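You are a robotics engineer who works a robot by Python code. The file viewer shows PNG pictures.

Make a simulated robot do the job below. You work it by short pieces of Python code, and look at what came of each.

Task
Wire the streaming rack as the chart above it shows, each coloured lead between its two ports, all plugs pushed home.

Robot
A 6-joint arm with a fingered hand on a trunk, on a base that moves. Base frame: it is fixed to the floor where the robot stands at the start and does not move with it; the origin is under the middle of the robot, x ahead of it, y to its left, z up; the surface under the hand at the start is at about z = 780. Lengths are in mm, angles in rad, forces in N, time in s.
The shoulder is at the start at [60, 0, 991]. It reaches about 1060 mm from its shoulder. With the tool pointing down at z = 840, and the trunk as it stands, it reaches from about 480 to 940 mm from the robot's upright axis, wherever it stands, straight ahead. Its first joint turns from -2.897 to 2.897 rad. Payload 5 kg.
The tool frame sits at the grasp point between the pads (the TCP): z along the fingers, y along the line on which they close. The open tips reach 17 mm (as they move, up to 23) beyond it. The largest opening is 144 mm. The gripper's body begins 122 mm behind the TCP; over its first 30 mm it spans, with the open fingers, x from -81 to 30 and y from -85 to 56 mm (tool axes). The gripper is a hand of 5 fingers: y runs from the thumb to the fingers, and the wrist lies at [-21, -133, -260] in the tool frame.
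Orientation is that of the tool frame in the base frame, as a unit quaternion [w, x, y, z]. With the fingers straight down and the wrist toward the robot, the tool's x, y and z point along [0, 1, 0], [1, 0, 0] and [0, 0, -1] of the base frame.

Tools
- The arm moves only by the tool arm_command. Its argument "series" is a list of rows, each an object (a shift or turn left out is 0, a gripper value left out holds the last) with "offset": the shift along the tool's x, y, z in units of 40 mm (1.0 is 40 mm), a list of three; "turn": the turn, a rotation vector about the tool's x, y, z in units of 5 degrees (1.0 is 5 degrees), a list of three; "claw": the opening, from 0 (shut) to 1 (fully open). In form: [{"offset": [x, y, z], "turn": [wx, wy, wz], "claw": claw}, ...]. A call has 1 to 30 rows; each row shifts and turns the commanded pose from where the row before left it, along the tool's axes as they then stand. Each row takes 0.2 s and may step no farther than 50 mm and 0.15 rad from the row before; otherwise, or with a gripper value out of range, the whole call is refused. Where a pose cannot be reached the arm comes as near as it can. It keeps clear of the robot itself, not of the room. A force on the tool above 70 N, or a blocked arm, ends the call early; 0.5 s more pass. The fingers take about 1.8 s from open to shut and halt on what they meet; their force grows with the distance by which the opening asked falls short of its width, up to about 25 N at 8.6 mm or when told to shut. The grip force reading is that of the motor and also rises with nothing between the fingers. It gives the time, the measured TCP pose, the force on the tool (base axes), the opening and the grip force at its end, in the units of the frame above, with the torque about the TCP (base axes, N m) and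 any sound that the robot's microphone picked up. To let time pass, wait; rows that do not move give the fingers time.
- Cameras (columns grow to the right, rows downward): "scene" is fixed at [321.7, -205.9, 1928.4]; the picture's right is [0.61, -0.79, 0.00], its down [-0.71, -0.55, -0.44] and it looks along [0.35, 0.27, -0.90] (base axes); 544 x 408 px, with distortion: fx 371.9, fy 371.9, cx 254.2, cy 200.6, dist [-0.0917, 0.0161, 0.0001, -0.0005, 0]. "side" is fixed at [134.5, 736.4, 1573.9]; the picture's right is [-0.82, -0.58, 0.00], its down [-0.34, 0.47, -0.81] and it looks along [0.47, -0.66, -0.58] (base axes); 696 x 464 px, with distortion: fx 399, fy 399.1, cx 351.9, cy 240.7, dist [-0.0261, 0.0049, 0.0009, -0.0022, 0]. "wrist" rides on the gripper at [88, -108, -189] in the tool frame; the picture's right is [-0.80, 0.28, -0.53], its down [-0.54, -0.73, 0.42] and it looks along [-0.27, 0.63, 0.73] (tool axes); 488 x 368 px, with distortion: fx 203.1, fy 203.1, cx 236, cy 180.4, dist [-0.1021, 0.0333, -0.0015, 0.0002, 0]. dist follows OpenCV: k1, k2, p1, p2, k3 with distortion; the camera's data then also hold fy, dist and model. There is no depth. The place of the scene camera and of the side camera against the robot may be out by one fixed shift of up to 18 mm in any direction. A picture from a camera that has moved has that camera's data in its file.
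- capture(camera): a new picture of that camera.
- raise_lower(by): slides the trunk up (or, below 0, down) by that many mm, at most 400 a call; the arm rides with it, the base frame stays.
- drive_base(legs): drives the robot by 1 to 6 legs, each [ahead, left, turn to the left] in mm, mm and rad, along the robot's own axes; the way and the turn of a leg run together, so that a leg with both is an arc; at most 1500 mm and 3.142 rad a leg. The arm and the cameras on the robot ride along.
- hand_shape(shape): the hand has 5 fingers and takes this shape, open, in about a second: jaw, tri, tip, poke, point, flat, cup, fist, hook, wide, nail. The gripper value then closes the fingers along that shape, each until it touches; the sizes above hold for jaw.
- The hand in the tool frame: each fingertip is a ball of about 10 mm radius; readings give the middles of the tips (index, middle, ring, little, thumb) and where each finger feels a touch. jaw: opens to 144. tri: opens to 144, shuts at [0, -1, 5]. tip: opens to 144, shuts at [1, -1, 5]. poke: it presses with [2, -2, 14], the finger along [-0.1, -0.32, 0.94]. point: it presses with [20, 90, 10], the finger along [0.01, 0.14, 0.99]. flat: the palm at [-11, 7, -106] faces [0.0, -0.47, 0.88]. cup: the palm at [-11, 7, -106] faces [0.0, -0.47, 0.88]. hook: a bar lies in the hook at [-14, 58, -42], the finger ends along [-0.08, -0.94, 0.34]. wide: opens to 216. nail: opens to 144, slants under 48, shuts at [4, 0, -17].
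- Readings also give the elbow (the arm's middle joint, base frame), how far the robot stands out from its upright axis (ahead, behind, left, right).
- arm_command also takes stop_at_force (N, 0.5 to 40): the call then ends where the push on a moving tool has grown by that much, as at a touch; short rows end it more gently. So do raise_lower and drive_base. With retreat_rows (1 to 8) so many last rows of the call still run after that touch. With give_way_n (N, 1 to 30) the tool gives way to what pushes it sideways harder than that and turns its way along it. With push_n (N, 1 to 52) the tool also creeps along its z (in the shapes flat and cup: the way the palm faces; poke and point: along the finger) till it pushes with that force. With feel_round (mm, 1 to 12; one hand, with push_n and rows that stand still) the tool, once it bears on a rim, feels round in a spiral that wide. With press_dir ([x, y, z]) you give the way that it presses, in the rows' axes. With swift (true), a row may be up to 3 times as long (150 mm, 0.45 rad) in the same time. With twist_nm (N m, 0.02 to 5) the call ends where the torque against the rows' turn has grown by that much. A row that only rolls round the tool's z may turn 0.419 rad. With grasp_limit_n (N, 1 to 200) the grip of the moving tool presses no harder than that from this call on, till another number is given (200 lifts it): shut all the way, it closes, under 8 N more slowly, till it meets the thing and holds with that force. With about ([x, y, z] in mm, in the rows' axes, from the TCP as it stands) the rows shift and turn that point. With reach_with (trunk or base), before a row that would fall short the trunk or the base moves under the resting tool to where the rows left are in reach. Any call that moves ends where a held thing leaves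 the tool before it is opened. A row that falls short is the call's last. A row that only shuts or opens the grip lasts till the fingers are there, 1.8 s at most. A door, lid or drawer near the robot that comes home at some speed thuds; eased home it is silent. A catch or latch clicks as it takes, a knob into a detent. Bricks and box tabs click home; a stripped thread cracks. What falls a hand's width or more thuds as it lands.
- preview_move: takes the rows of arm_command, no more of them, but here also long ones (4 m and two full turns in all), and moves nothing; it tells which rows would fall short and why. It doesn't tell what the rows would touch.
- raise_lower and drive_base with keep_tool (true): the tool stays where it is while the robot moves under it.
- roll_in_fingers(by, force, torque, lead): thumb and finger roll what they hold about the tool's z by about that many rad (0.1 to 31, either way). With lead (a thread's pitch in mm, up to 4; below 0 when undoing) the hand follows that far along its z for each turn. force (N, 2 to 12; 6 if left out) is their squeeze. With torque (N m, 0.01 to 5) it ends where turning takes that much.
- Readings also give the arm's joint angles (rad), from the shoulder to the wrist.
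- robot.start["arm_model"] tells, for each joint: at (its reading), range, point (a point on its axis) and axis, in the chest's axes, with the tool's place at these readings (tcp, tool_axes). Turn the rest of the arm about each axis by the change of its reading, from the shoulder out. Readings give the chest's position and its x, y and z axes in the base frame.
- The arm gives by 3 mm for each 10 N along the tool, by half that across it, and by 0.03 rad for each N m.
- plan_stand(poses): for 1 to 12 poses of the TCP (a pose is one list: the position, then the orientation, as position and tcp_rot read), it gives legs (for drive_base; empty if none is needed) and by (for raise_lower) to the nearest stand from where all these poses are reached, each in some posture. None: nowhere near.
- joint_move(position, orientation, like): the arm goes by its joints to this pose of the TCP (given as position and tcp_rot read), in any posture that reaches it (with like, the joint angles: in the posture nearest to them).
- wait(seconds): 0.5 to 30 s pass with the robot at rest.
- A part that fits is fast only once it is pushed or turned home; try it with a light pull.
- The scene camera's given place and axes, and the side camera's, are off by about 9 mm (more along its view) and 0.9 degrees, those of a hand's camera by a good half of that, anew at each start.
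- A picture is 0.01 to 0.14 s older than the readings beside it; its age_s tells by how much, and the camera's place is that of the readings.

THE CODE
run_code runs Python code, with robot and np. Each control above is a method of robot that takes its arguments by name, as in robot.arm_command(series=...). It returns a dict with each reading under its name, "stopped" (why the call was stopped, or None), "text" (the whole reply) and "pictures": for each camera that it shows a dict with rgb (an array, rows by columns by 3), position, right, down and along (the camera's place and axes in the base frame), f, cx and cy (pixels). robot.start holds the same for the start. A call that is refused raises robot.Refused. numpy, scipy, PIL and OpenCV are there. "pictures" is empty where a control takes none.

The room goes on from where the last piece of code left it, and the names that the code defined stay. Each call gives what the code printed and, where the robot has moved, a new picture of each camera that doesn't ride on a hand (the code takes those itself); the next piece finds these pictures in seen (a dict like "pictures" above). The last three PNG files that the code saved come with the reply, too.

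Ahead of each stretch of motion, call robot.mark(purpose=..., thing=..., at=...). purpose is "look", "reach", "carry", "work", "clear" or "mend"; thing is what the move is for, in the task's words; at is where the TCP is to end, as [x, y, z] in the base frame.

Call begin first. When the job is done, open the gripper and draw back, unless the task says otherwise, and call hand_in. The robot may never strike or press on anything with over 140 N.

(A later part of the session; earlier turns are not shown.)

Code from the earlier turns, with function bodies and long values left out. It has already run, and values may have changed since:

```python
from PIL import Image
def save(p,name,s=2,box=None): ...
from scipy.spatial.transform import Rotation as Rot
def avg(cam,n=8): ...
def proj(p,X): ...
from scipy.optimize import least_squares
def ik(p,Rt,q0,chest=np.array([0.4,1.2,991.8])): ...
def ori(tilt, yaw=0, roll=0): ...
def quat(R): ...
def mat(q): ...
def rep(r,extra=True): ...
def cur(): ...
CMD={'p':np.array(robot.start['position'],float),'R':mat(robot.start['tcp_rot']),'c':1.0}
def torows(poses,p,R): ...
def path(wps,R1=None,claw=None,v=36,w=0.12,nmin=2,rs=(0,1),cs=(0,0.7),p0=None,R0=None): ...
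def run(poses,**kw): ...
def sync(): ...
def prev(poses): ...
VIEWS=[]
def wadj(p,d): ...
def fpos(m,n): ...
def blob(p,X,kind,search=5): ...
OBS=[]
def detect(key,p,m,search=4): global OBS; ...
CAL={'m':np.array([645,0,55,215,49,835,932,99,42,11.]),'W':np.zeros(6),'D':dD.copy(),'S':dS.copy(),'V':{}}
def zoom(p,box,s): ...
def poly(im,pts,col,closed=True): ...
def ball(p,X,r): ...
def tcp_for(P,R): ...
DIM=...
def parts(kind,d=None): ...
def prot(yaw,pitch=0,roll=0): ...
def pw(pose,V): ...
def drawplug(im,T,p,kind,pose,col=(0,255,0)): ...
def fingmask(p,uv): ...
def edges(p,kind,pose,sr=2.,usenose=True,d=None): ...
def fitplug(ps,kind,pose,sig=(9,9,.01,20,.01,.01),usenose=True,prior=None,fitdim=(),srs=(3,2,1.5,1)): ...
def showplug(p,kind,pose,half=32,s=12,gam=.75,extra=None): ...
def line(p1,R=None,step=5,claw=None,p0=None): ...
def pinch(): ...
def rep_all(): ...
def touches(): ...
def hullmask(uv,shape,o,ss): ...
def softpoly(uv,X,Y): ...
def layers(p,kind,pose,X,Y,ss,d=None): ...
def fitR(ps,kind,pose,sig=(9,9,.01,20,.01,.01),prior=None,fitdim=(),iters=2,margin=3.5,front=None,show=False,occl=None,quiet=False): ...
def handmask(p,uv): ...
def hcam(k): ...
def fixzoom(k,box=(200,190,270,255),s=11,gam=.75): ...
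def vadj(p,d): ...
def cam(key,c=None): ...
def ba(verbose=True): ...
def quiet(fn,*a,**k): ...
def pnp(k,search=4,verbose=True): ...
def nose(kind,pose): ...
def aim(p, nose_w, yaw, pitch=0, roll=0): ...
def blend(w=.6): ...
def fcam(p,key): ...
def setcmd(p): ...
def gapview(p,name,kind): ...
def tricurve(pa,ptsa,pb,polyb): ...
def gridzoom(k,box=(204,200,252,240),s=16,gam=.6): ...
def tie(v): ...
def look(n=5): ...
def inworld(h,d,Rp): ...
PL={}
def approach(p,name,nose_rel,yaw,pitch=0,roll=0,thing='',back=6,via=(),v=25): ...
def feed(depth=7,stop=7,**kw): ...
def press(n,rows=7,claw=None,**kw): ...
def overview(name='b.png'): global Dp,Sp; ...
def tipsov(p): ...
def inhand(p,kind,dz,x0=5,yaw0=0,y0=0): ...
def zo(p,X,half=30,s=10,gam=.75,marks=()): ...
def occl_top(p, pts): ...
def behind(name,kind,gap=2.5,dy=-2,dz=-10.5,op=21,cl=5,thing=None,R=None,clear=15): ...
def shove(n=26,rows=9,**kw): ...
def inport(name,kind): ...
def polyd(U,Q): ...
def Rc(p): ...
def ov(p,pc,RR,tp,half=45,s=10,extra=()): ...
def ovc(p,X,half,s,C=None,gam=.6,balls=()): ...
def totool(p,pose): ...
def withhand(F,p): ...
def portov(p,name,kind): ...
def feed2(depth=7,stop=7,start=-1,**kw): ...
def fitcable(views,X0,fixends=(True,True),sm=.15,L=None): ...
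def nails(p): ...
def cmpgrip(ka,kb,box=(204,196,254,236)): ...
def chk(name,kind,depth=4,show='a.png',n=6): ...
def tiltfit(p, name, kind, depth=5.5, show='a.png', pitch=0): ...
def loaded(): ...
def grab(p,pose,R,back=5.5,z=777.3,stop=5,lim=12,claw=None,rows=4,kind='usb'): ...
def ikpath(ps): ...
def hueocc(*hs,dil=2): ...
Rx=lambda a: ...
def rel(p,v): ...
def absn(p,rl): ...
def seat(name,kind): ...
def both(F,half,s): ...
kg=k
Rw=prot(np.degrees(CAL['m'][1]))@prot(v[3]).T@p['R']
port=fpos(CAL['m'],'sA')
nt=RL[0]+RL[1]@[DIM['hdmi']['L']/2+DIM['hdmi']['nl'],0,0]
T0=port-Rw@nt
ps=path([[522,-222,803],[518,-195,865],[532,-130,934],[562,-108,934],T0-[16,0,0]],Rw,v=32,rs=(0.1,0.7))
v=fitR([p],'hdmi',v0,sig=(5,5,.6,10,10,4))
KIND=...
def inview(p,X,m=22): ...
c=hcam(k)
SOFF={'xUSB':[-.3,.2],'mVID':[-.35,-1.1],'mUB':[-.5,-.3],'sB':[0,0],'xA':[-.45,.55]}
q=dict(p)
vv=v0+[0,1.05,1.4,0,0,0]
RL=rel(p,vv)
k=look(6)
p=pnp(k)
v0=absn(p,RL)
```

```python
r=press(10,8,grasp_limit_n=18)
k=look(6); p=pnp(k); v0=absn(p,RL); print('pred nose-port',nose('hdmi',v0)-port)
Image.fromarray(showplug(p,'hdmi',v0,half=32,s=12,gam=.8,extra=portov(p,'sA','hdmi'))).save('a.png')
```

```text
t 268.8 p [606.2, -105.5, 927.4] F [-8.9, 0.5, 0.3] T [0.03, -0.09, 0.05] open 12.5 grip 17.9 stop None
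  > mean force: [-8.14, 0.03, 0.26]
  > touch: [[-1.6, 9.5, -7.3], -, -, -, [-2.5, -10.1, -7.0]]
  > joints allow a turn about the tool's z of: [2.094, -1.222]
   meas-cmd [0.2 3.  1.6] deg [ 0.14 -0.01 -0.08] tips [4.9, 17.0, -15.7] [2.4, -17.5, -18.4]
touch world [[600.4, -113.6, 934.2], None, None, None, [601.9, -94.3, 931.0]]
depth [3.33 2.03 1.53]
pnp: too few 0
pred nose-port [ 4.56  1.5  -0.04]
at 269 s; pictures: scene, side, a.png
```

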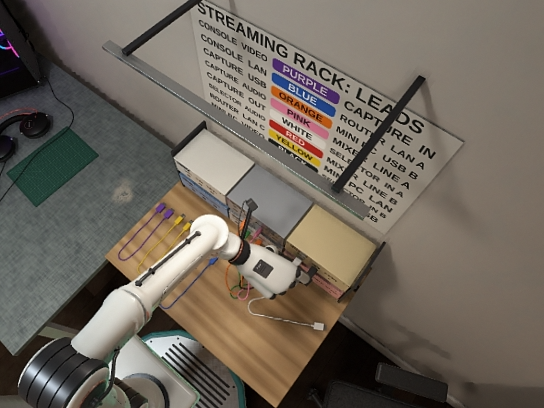

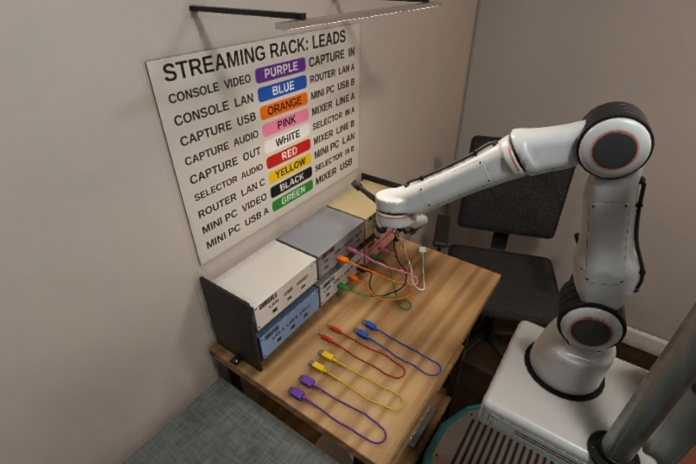

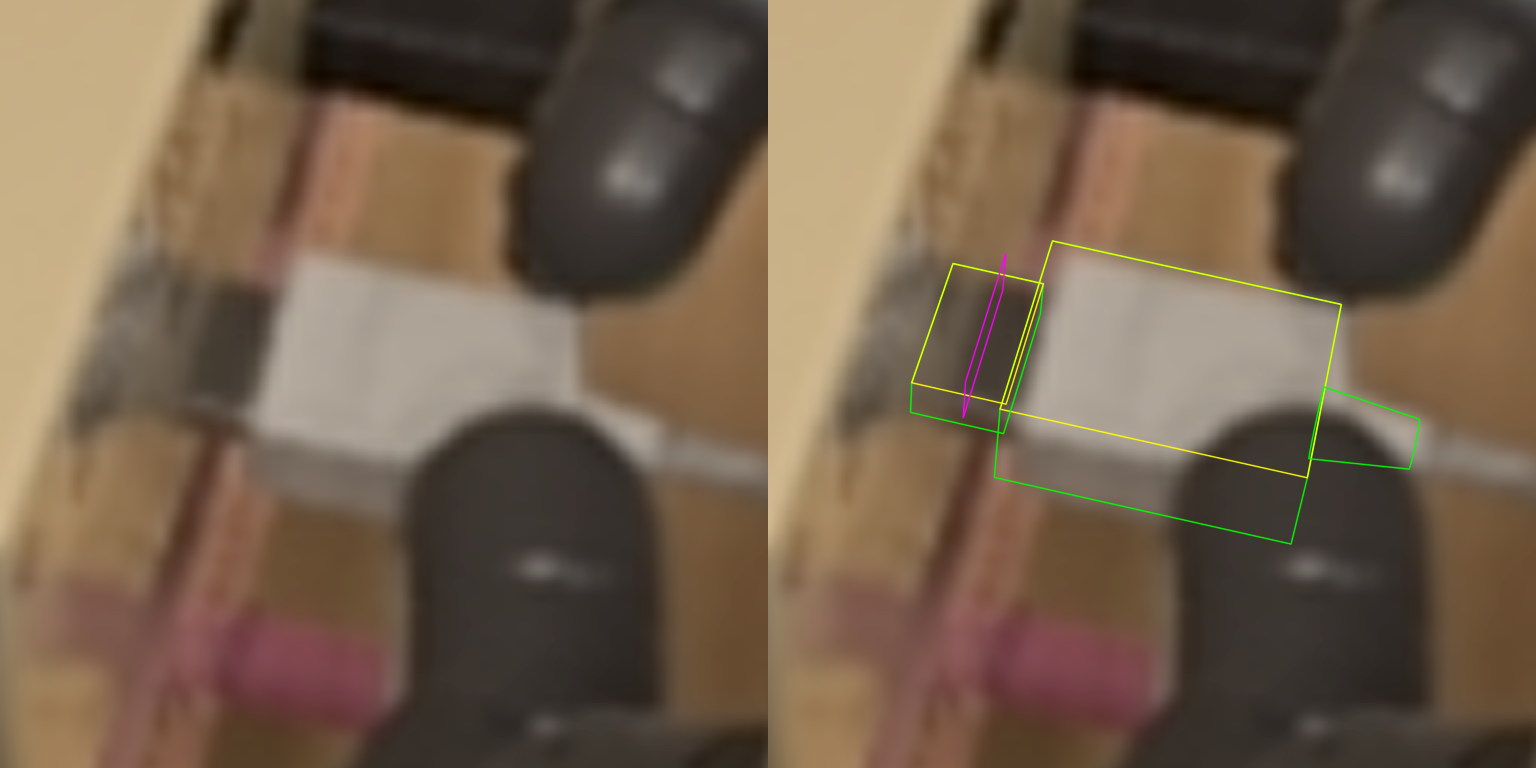

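```python
DONE=['kUSB','mUB','mUA','xUSB','mVID','sB','xA','kAUD']
def pnp2(k,names=None,verbose=True,sg=.8):
    b=hcam(k); P=[];U=[];used=[]
    for nm in (names or DONE):
        s0=seat(nm,KIND[nm]); s0[:2]+=SOFF.get(nm,[-.3,0])
        if not all(inview(b,s0[:3]+[dx,0,0],12) for dx in(-6,0,10)): continue
        try: w=fitR([b],KIND[nm],s0,sig=(5,5,.01,.5,.01,.01),quiet=True)
        except Exception as e: continue
        if np.linalg.norm(w[:2]-s0[:2])>4.5: continue
        P.append(s0[:3]); U.append(proj(b,w[:3])[0]); used.append(nm)
    CAL['V'].pop(k,None); wt=[.3]*len(P)
    for it,s in enumerate((3,1.5)):
        quiet(detect,k,cam(k),CAL['m'],s); g=[o for o in OBS if o[0]==k]
        PP=np.array(P+[fpos(CAL['m'],o[1]) for o in g]); UU=np.array(U+[o[2] for o in g]); W=np.array(wt+[.25]*len(g))[:,None]
        if len(PP)==0: CAL['V'][k]=np.zeros(6); print('nothing'); return cam(k)
        so=least_squares(lambda d:np.r_[((proj(vadj(b,d),PP)-UU)/W).ravel(),d/[sg,sg,sg,.001,.001,.001]],np.zeros(6),loss='soft_l1',x_scale=[1,1,1,.003,.003,.003]); CAL['V'][k]=so.x
    sd=np.sqrt(np.diag(np.linalg.inv(so.jac.T@so.jac)))
    if verbose: print('pnp2',k,used,len(g),'d',so.x[:3],'sd',sd[:3],'res',np.round(so.fun[:-6],1),'true tcp',cam(k)['tcp'],'cmd',CMD['p'])
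    return cam(k)
for kk in (103,104,105):
    c=pnp2(kk); v0=absn(c,RL)
    w=fitR([c],'hdmi',v0,sig=(5,5,.01,10,.01,.01)); print('   nose-port',nose('hdmi',w)-port)
    w2=fitR([c],'hdmi',v0,sig=(5,5,.01,10,10,5)); print('   free: nose-port',nose('hdmi',w2)-port)
p=c
Dp=withhand(fcam(avg('side',12),'D'),p); Sp=withhand(fcam(avg('scene',12),'S'),p)
Image.fromarray(np.vstack([showplug(Sp,'hdmi',w,half=16,s=24),showplug(Dp,'hdmi',w,half=16,s=24)])).save('b.png')
Image.fromarray(showplug(p,'hdmi',w,half=32,s=12,gam=.8,extra=portov(p,'sA','hdmi'))).save('a.png')
```

```text
pnp2 103 ['xUSB', 'mVID', 'sB', 'xA'] 2 d [-0.07 -0.45  0.6 ] sd [0.2  0.36 0.65] res [-0.  -0.4 -0.   1.  -0.9  1.1  0.4  0.7 -0.1 -2.5  0.4 -0.4] true tcp [ 587.46 -108.12  927.4 ] cmd [ 606.  -108.5  925.8]
hdmi pose [ 596.68 -106.28  931.6    -0.09   -0.07    0.07] sd [0.05 0.06 0.01 0.31 0.01 0.01] rms 0.70 {}
   nose-port [-15.19  -0.31   1.61]
hdmi pose [ 596.48 -106.43  931.6    -2.59   -4.17   -4.86] sd [0.05 0.06 0.01 0.43 0.64 0.58] rms 0.66 {}
   free: nose-port [-15.47  -1.43   0.02]
pnp2 104 ['xUSB', 'mVID', 'sB'] 0 d [-1.29 -0.1   0.17] sd [0.23 0.34 0.54] res [ 0.3 -1.   0.2  0.6 -0.1  0.1] true tcp [ 605.42 -107.95  925.71] cmd [ 606.  -108.5  925.8]
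hdmi pose [ 613.64 -105.84  929.93    1.04    0.06    0.11] sd [0.04 0.06 0.01 0.28 0.01 0.01] rms 0.94 {}
   nose-port [ 1.77  0.57 -0.02]
hdmi pose [ 613.25 -105.98  929.93   -2.7    -6.57   -6.08] sd [0.04 0.05 0.01 0.42 0.59 0.6 ] rms 0.88 {}
   free: nose-port [ 1.21 -1.02 -2.58]
pnp2 105 ['xUSB', 'mVID', 'sB'] 0 d [-1.32 -2.22  0.11] sd [0.25 0.32 0.55] res [ 0.4 -1.   0.4  0.2 -0.3  0.2] true tcp [ 606.09 -108.08  925.83] cmd [ 606.  -108.5  925.8]
hdmi pose [ 613.69 -106.04  930.05    1.76   -0.03    0.28] sd [0.04 0.06 0.01 0.29 0.01 0.01] rms 0.87 {}
   nose-port [1.82 0.65 0.07]
hdmi pose [ 613.4  -106.13  930.04   -1.89   -5.79   -5.31] sd [0.04 0.06 0.01 0.4  0.6  0.58] rms 0.82 {}
   free: nose-port [ 1.4  -0.86 -2.16]
at 269 s; pictures: b.png, a.png
```

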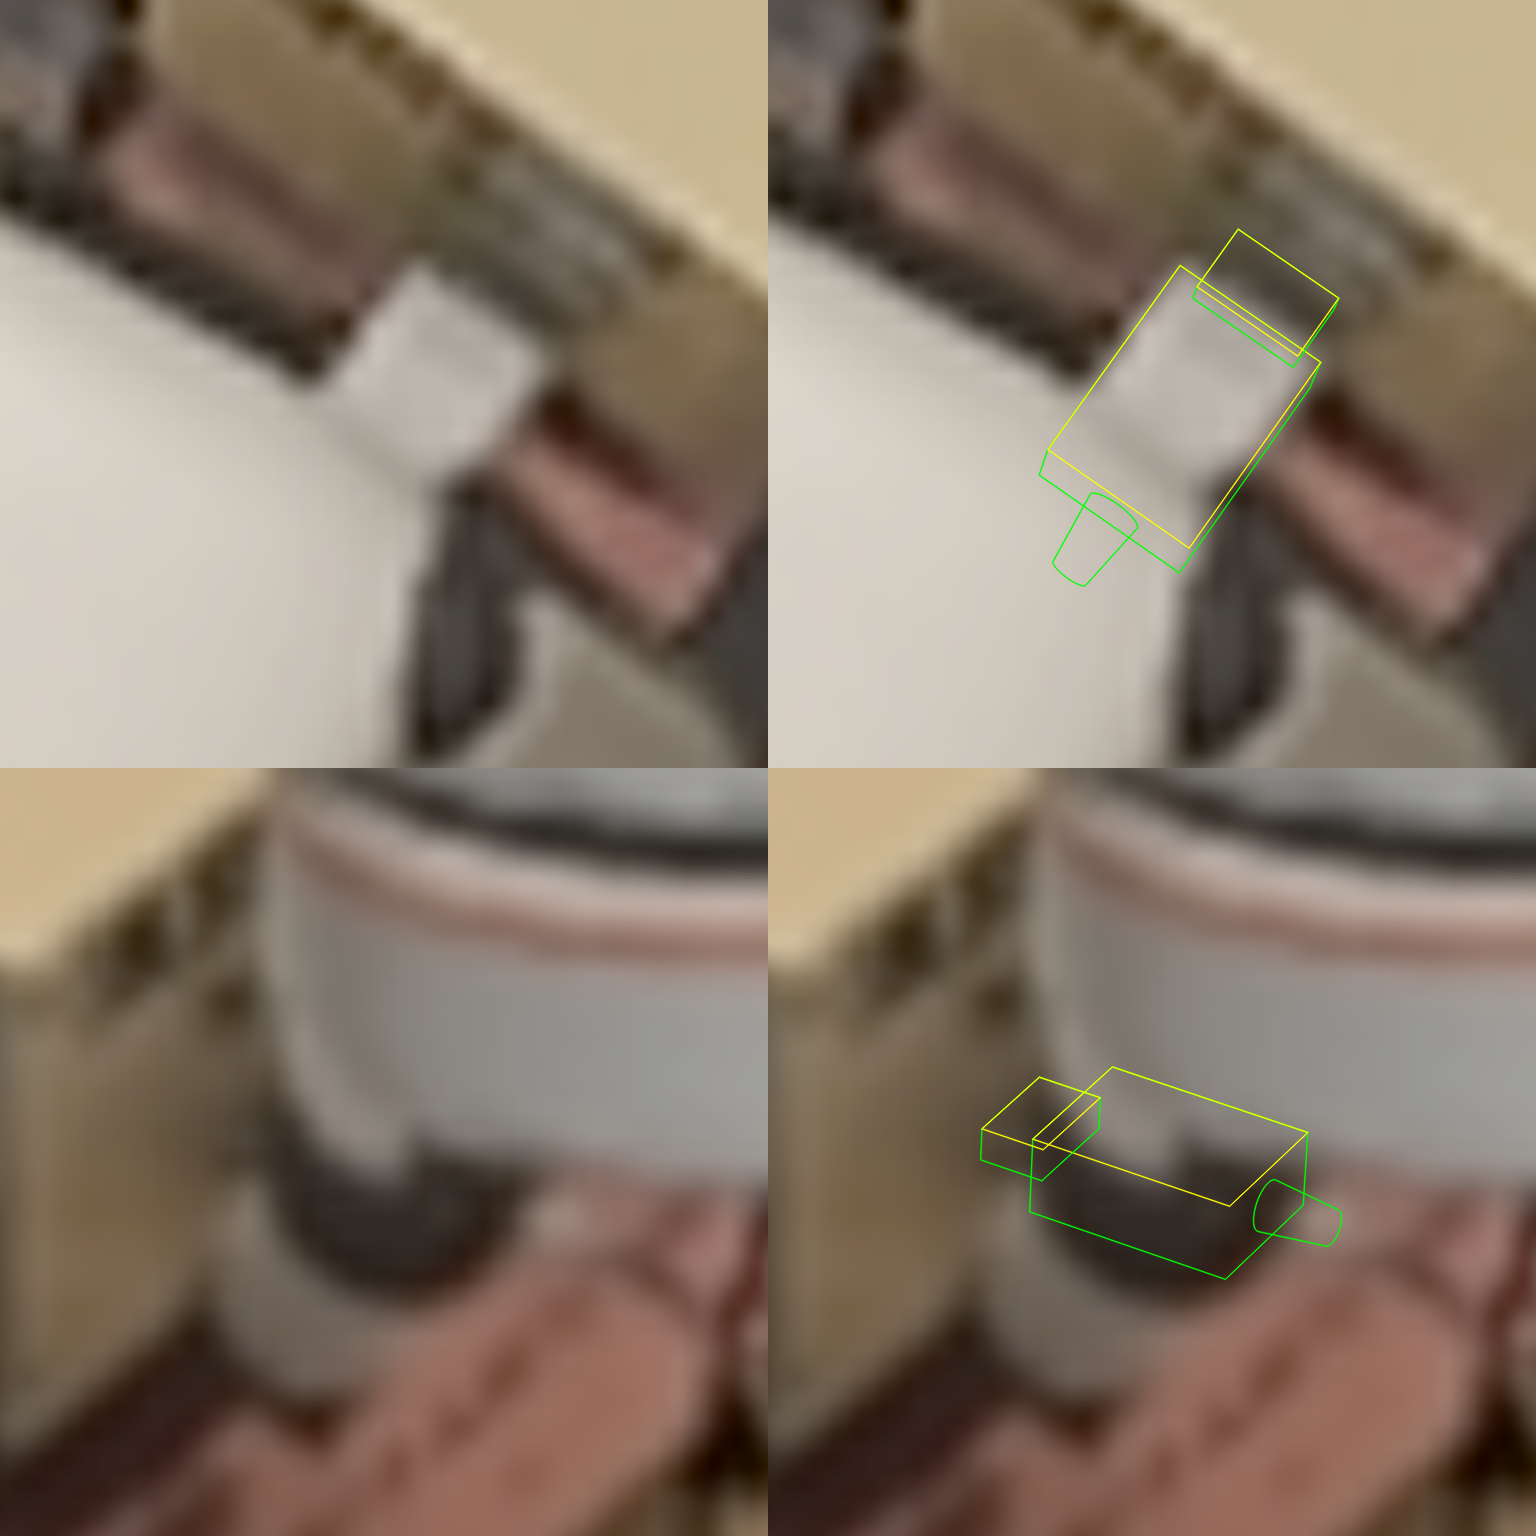

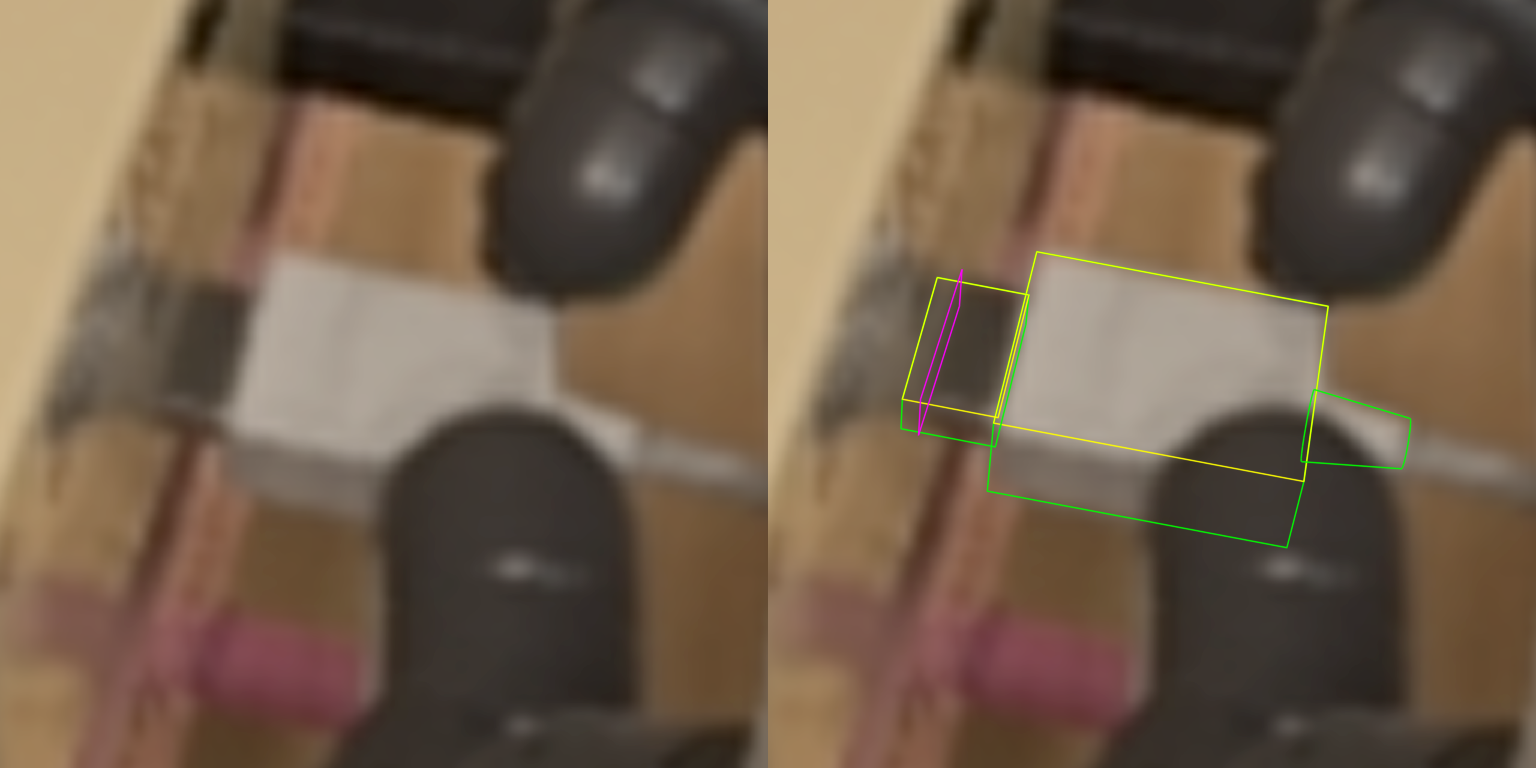

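```python
def chk2(name,kind,half=32,s=12,gam=.8,free=False):
    k=look(6); p=pnp2(k); port=fpos(CAL['m'],name); v0=absn(p,RL); v0[2]=port[2]; v0[4]=0 if kind!='aud' else v0[4]
    w=fitR([p],kind,v0,sig=(5,5,.01,10,.01,.01)); print('   nose-port',nose(kind,w)-port,'of',DIM[kind]['nl'],'centre-tcp',w[:3]-p['tcp'])
    Image.fromarray(showplug(p,kind,w,half=half,s=s,gam=gam,extra=portov(p,name,kind))).save('a.png'); return k,p,w
r=press(17,6)
k,p,w=chk2('sA','hdmi')
```

```text
t 270.5 p [616.8, -106.9, 927.0] F [-3.7, 1.0, 0.9] T [0.02, -0.03, 0.01] open 13.2 grip 18.1 stop None
  > mean force: [-7.93, 0.07, 0.14]
  > touch: [[-1.8, 9.4, -6.9], -, -, -, [-1.5, -9.5, -6.9]]
  > joints allow a turn about the tool's z of: [2.094, -1.222]
   meas-cmd [10.6 -1.4 -0.4] deg [0. 0. 0.] tips [4.9, 17.0, -15.7] [2.6, -19.0, -18.4]
touch world [[611.0, -115.0, 933.4], None, None, None, [613.3, -96.3, 931.0]]
depth [13.93  0.63  1.13]
pnp2 106 ['xUSB', 'mVID'] 0 d [-1.03 -0.2   0.1 ] sd [0.33 0.29 0.74] res [ 1.  -0.1 -0.2  0. ] true tcp [ 615.8  -107.41  924.71] cmd [ 606.2 -105.5  927.4]
hdmi pose [ 625.46 -105.2   929.97   -5.32   -0.      0.12] sd [0.05 0.08 0.01 0.33 0.01 0.01] rms 1.55 {}
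   nose-port [13.5  -1.25  0.  ] of 8.6 centre-tcp [9.66 2.2  5.26]
at 271 s; pictures: scene, side, a.png
```

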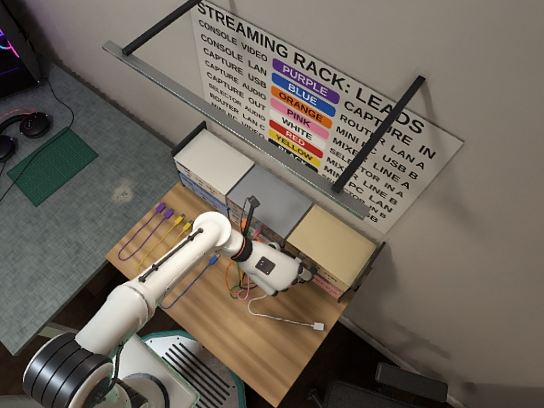

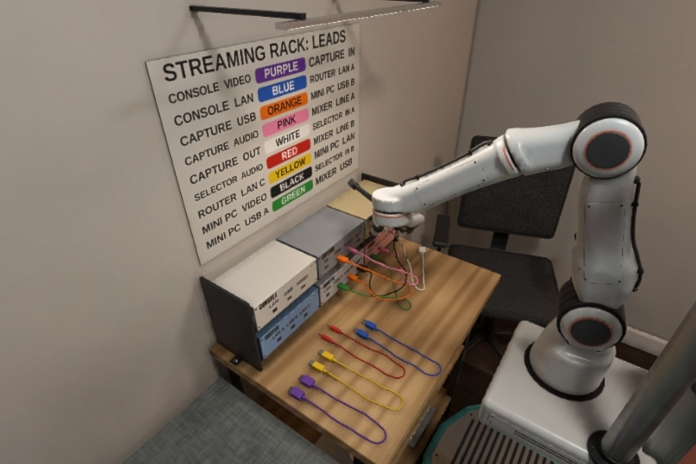

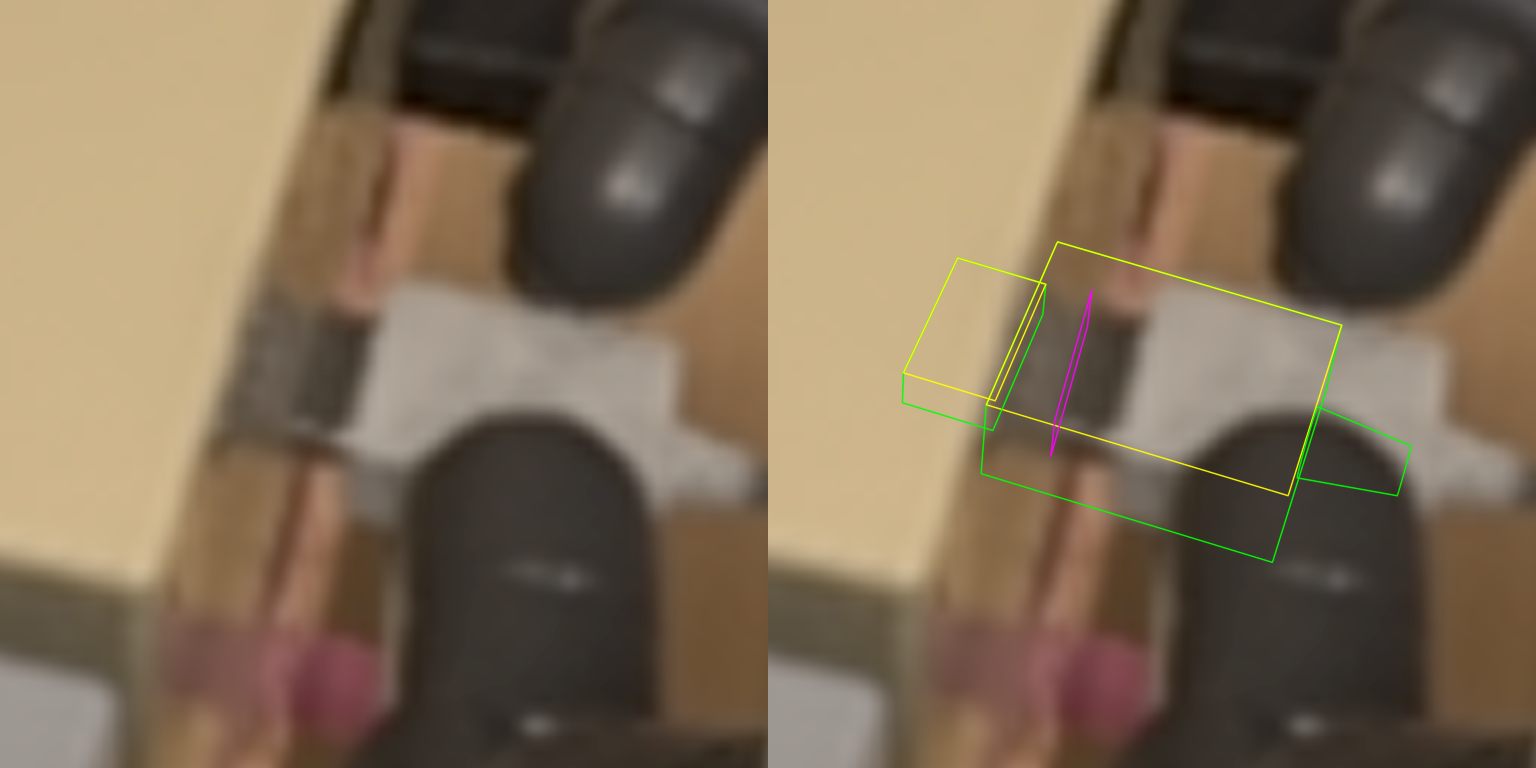

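```python
p=pnp2(106,sg=1.)
v0=np.r_[port-[22.2-2.5,0,0],0,0,0]
w=fitR([p],'hdmi',v0,sig=(5,5,.01,10,.01,.01)); print('   nose-port',nose('hdmi',w)-port,w[:3]-p['tcp'])
w2=fitR([p],'hdmi',w,sig=(5,5,.01,10,10,5)); print('   free: nose-port',nose('hdmi',w2)-port)
Sp=withhand(fcam(avg('scene',12),'S'),p);Dp=withhand(fcam(avg('side',12),'D'),p)
Image.fromarray(np.vstack([showplug(p,'hdmi',w,half=26,s=15,gam=.8,extra=portov(p,'sA','hdmi')),showplug(p,'hdmi',w2,half=26,s=15,gam=.8,extra=portov(p,'sA','hdmi'))])).save('a.png')
Image.fromarray(np.vstack([showplug(Sp,'hdmi',w,half=16,s=24),showplug(Dp,'hdmi',w,half=16,s=24)])).save('b.png')
t=p['tips']; print([p['tcp']+p['R']@t[i] for i in(0,4)], DIM['hdmi'])
```

```text
pnp2 106 ['xUSB', 'mVID'] 0 d [-1.06 -0.2   0.14] sd [0.33 0.32 0.9 ] res [ 0.9 -0.  -0.3  0. ] true tcp [ 615.77 -107.41  924.74] cmd [ 606.2 -105.5  927.4]
hdmi pose [ 614.63 -104.94  929.97    0.19   -0.     -0.  ] sd [0.05 0.06 0.01 0.23 0.01 0.01] rms 0.90 {}
   nose-port [2.77 1.14 0.  ] [-1.14  2.47  5.23]
hdmi pose [ 614.54 -104.91  929.97   -0.64   -1.3    -1.66] sd [0.06 0.06 0.01 0.49 0.7  0.81] rms 0.89 {}
   free: nose-port [ 2.67  0.84 -0.5 ]
[array([ 610.97, -121.67,  942.99]), array([611.58, -85.68, 939.45])] {'L': 27.2, 'w': 19.5, 'h': 10.5, 'nl': 8.6, 'nw': 14, 'nh': 4.5}
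at 272 s; pictures: a.png, b.png
```

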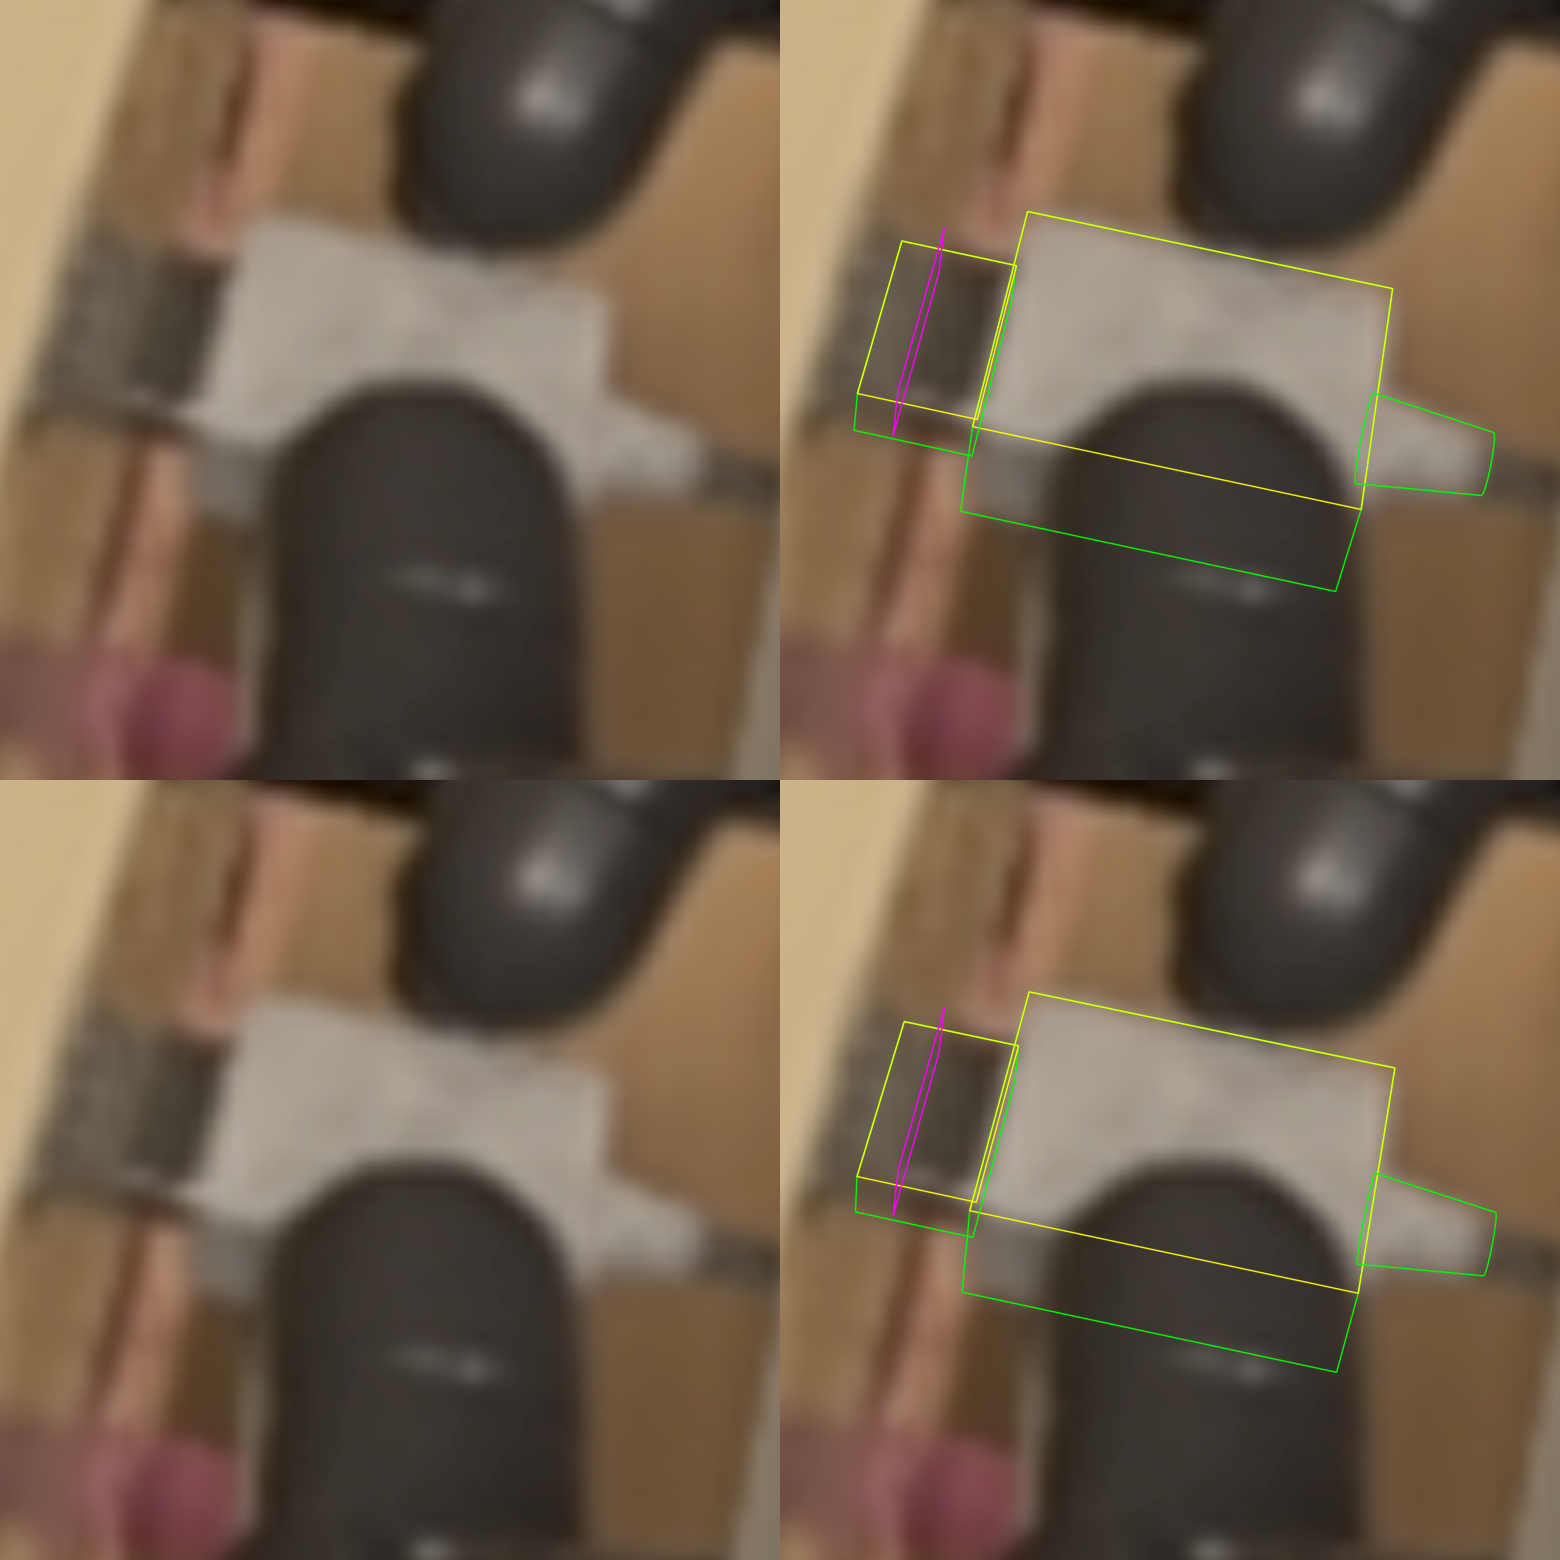

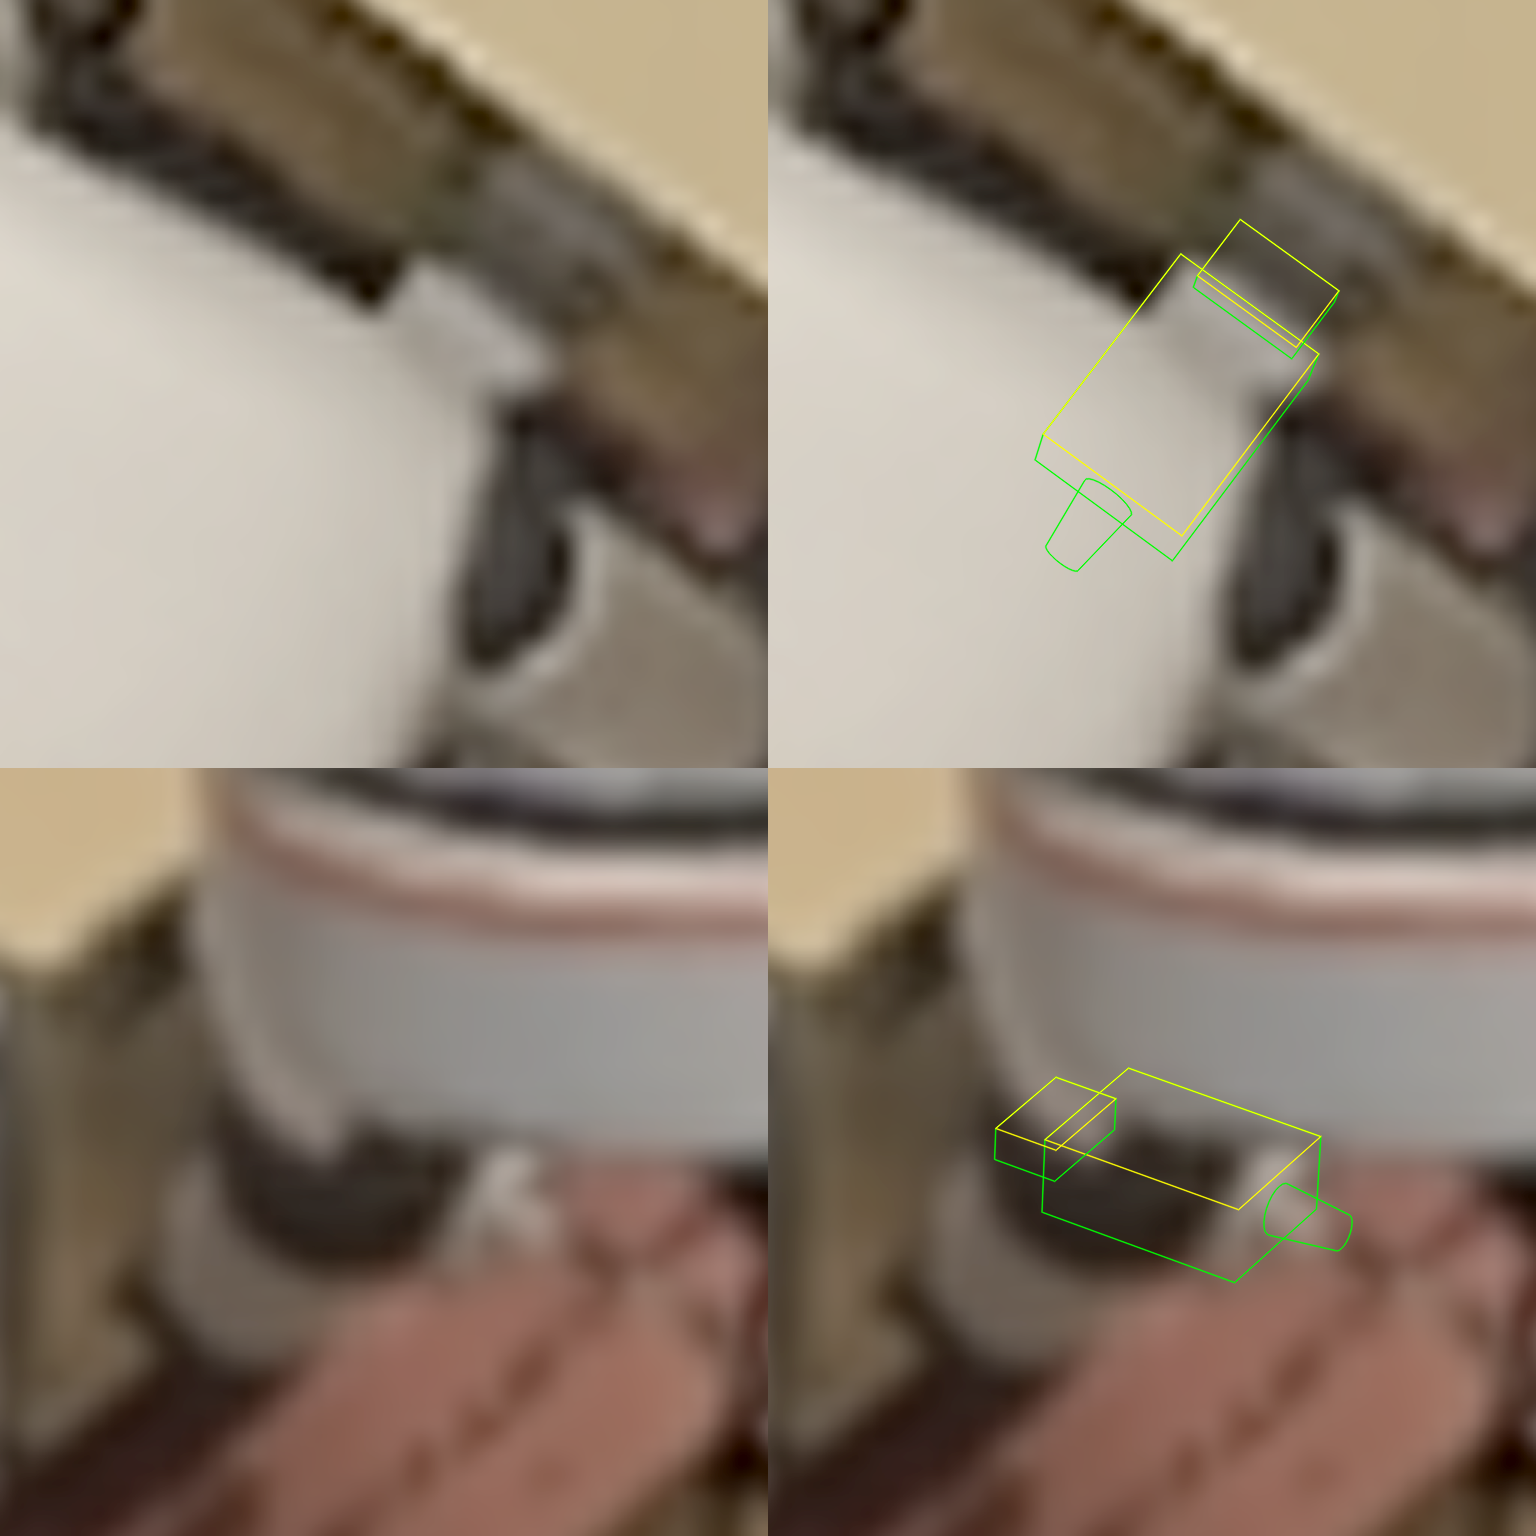

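```python
sel=[i for i,x in enumerate(VIEWS) if abs(x['tcp'][1]+155)<8 and x['tcp'][2]>900 and x['tcp'][0]>580]
print(sel)
ims=[]
for i in sel:
    c=cam(i); t=c['tips']; e=Rot.from_matrix(c['R']@ori(0,0).T).as_euler('ZYX',degrees=True)
    print(i,c['tcp'],e,[ (c['tcp']+c['R']@t[j]).round(1) for j in(0,4)])
    ims.append(fixzoom(i,(200,186,260,240),8,.6))
ims.append(fixzoom(105,(200,186,260,240),8,.8));ims.append(fixzoom(106,(200,186,260,240),8,.8))
while len(ims)%3: ims.append(ims[0]*0)
Image.fromarray(np.vstack([np.hstack(ims[i:i+3]) for i in range(0,len(ims),3)])).save('a.png')
```

```text
[58, 59, 60, 61]
58 [ 598.22 -155.08  925.38] [  1.79 -32.5    4.34] [array([ 594.1, -171.1,  940.4]), array([ 590.8, -136.4,  942.3])]
59 [ 604.34 -154.49  925.45] [  1.72 -32.56   4.33] [array([ 600.2, -170.5,  940.5]), array([ 597.8, -136.4,  943.4])]
60 [ 606.84 -154.68  925.56] [  1.7  -32.55   4.34] [array([ 602.3, -170. ,  940.6]), array([ 599.6, -136.5,  943.1])]
61 [ 612.22 -155.43  925.96] [  1.56 -32.45   4.36] [array([ 608.5, -171. ,  940.7]), array([ 603.1, -136.6,  943.4])]
at 272 s; pictures: a.png
```

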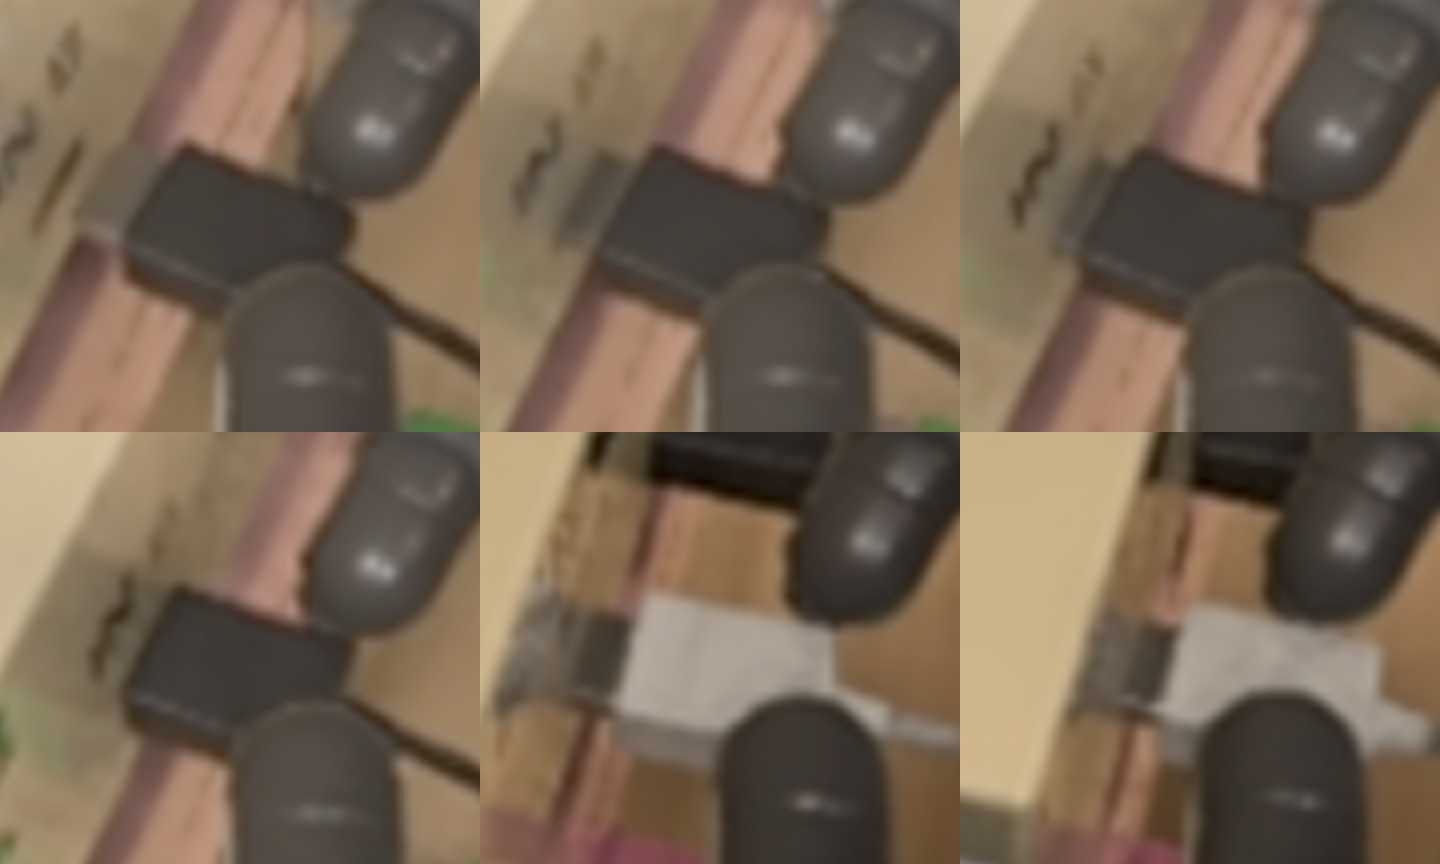

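```python
setcmd(p); P=CMD['p']+[.8,0,0]; R=CMD['R'].copy(); CMD['p']=P.copy()
robot.mark(purpose='work',thing=PL['thing'],at=[float(x) for x in P+[6,0,0]])
r=run([(P,R,0.)]*2+[(P+[d,0,0],R,None) for d in (1.5,3,4.5,6,7.5,9)]+[(P+[9,0,0],R,None)],grasp_limit_n=25,stop_at_force=22); touches()
k=look(6); p=pnp2(k,sg=1.)
for d0 in (3,5.5,8):
    w=fitR([p],'hdmi',np.r_[port-[22.2-d0,-1,0],0,0,0],sig=(5,5,.01,10,.01,.01)); print('   nose-port',nose('hdmi',w)-port,w[:3]-p['tcp'])
Image.fromarray(showplug(p,'hdmi',w,half=26,s=15,gam=.8,extra=portov(p,'sA','hdmi'))).save('a.png')
```

```text
t 272.9 p [619.9, -106.8, 926.9] F [-0.5, -0.5, -1.2] T [0.03, -0.03, 0.02] open 0.0 grip 25.1 stop stopped in row 5: the held thing left the tool; the commanded pose is now the measured one
  > joints allow a turn about the tool's z of: [2.094, -1.222]
  > stopped in row 5: the held thing left the tool; the commanded pose is now the measured one
   meas-cmd [-5.67  0.61  2.16] deg [-0.1  -0.03 -0.11] tips [5.7, 5.8, -18.9] [3.4, -9.3, -20.1]
pnp2 107 ['xUSB', 'mVID'] 0 d [-0.3   0.08  0.38] sd [0.31 0.35 1.  ] res [ 0.6 -0.6 -0.4  0.5] true tcp [ 618.96 -107.81  926.65] cmd [ 625.57 -107.41  924.74]
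hdmi pose [ 615.95 -108.62  929.97   11.56   -0.     -0.  ] sd [0.07 0.08 0.01 0.24 0.01 0.01] rms 1.23 {}
   nose-port [3.64 1.84 0.  ] [-3.   -0.81  3.31]
hdmi pose [ 616.72 -108.39  929.97   11.51   -0.     -0.  ] sd [0.08 0.09 0.01 0.29 0.01 0.01] rms 1.29 {}
   nose-port [4.41 2.05 0.  ] [-2.23 -0.58  3.31]
hdmi pose [ 616.24 -105.34  929.97   -0.79    0.     -0.  ] sd [0.08 0.13 0.01 0.46 0.01 0.01] rms 1.39 {}
   nose-port [4.38 0.35 0.  ] [-2.71  2.46  3.31]
at 273 s; pictures: scene, side, a.png
```

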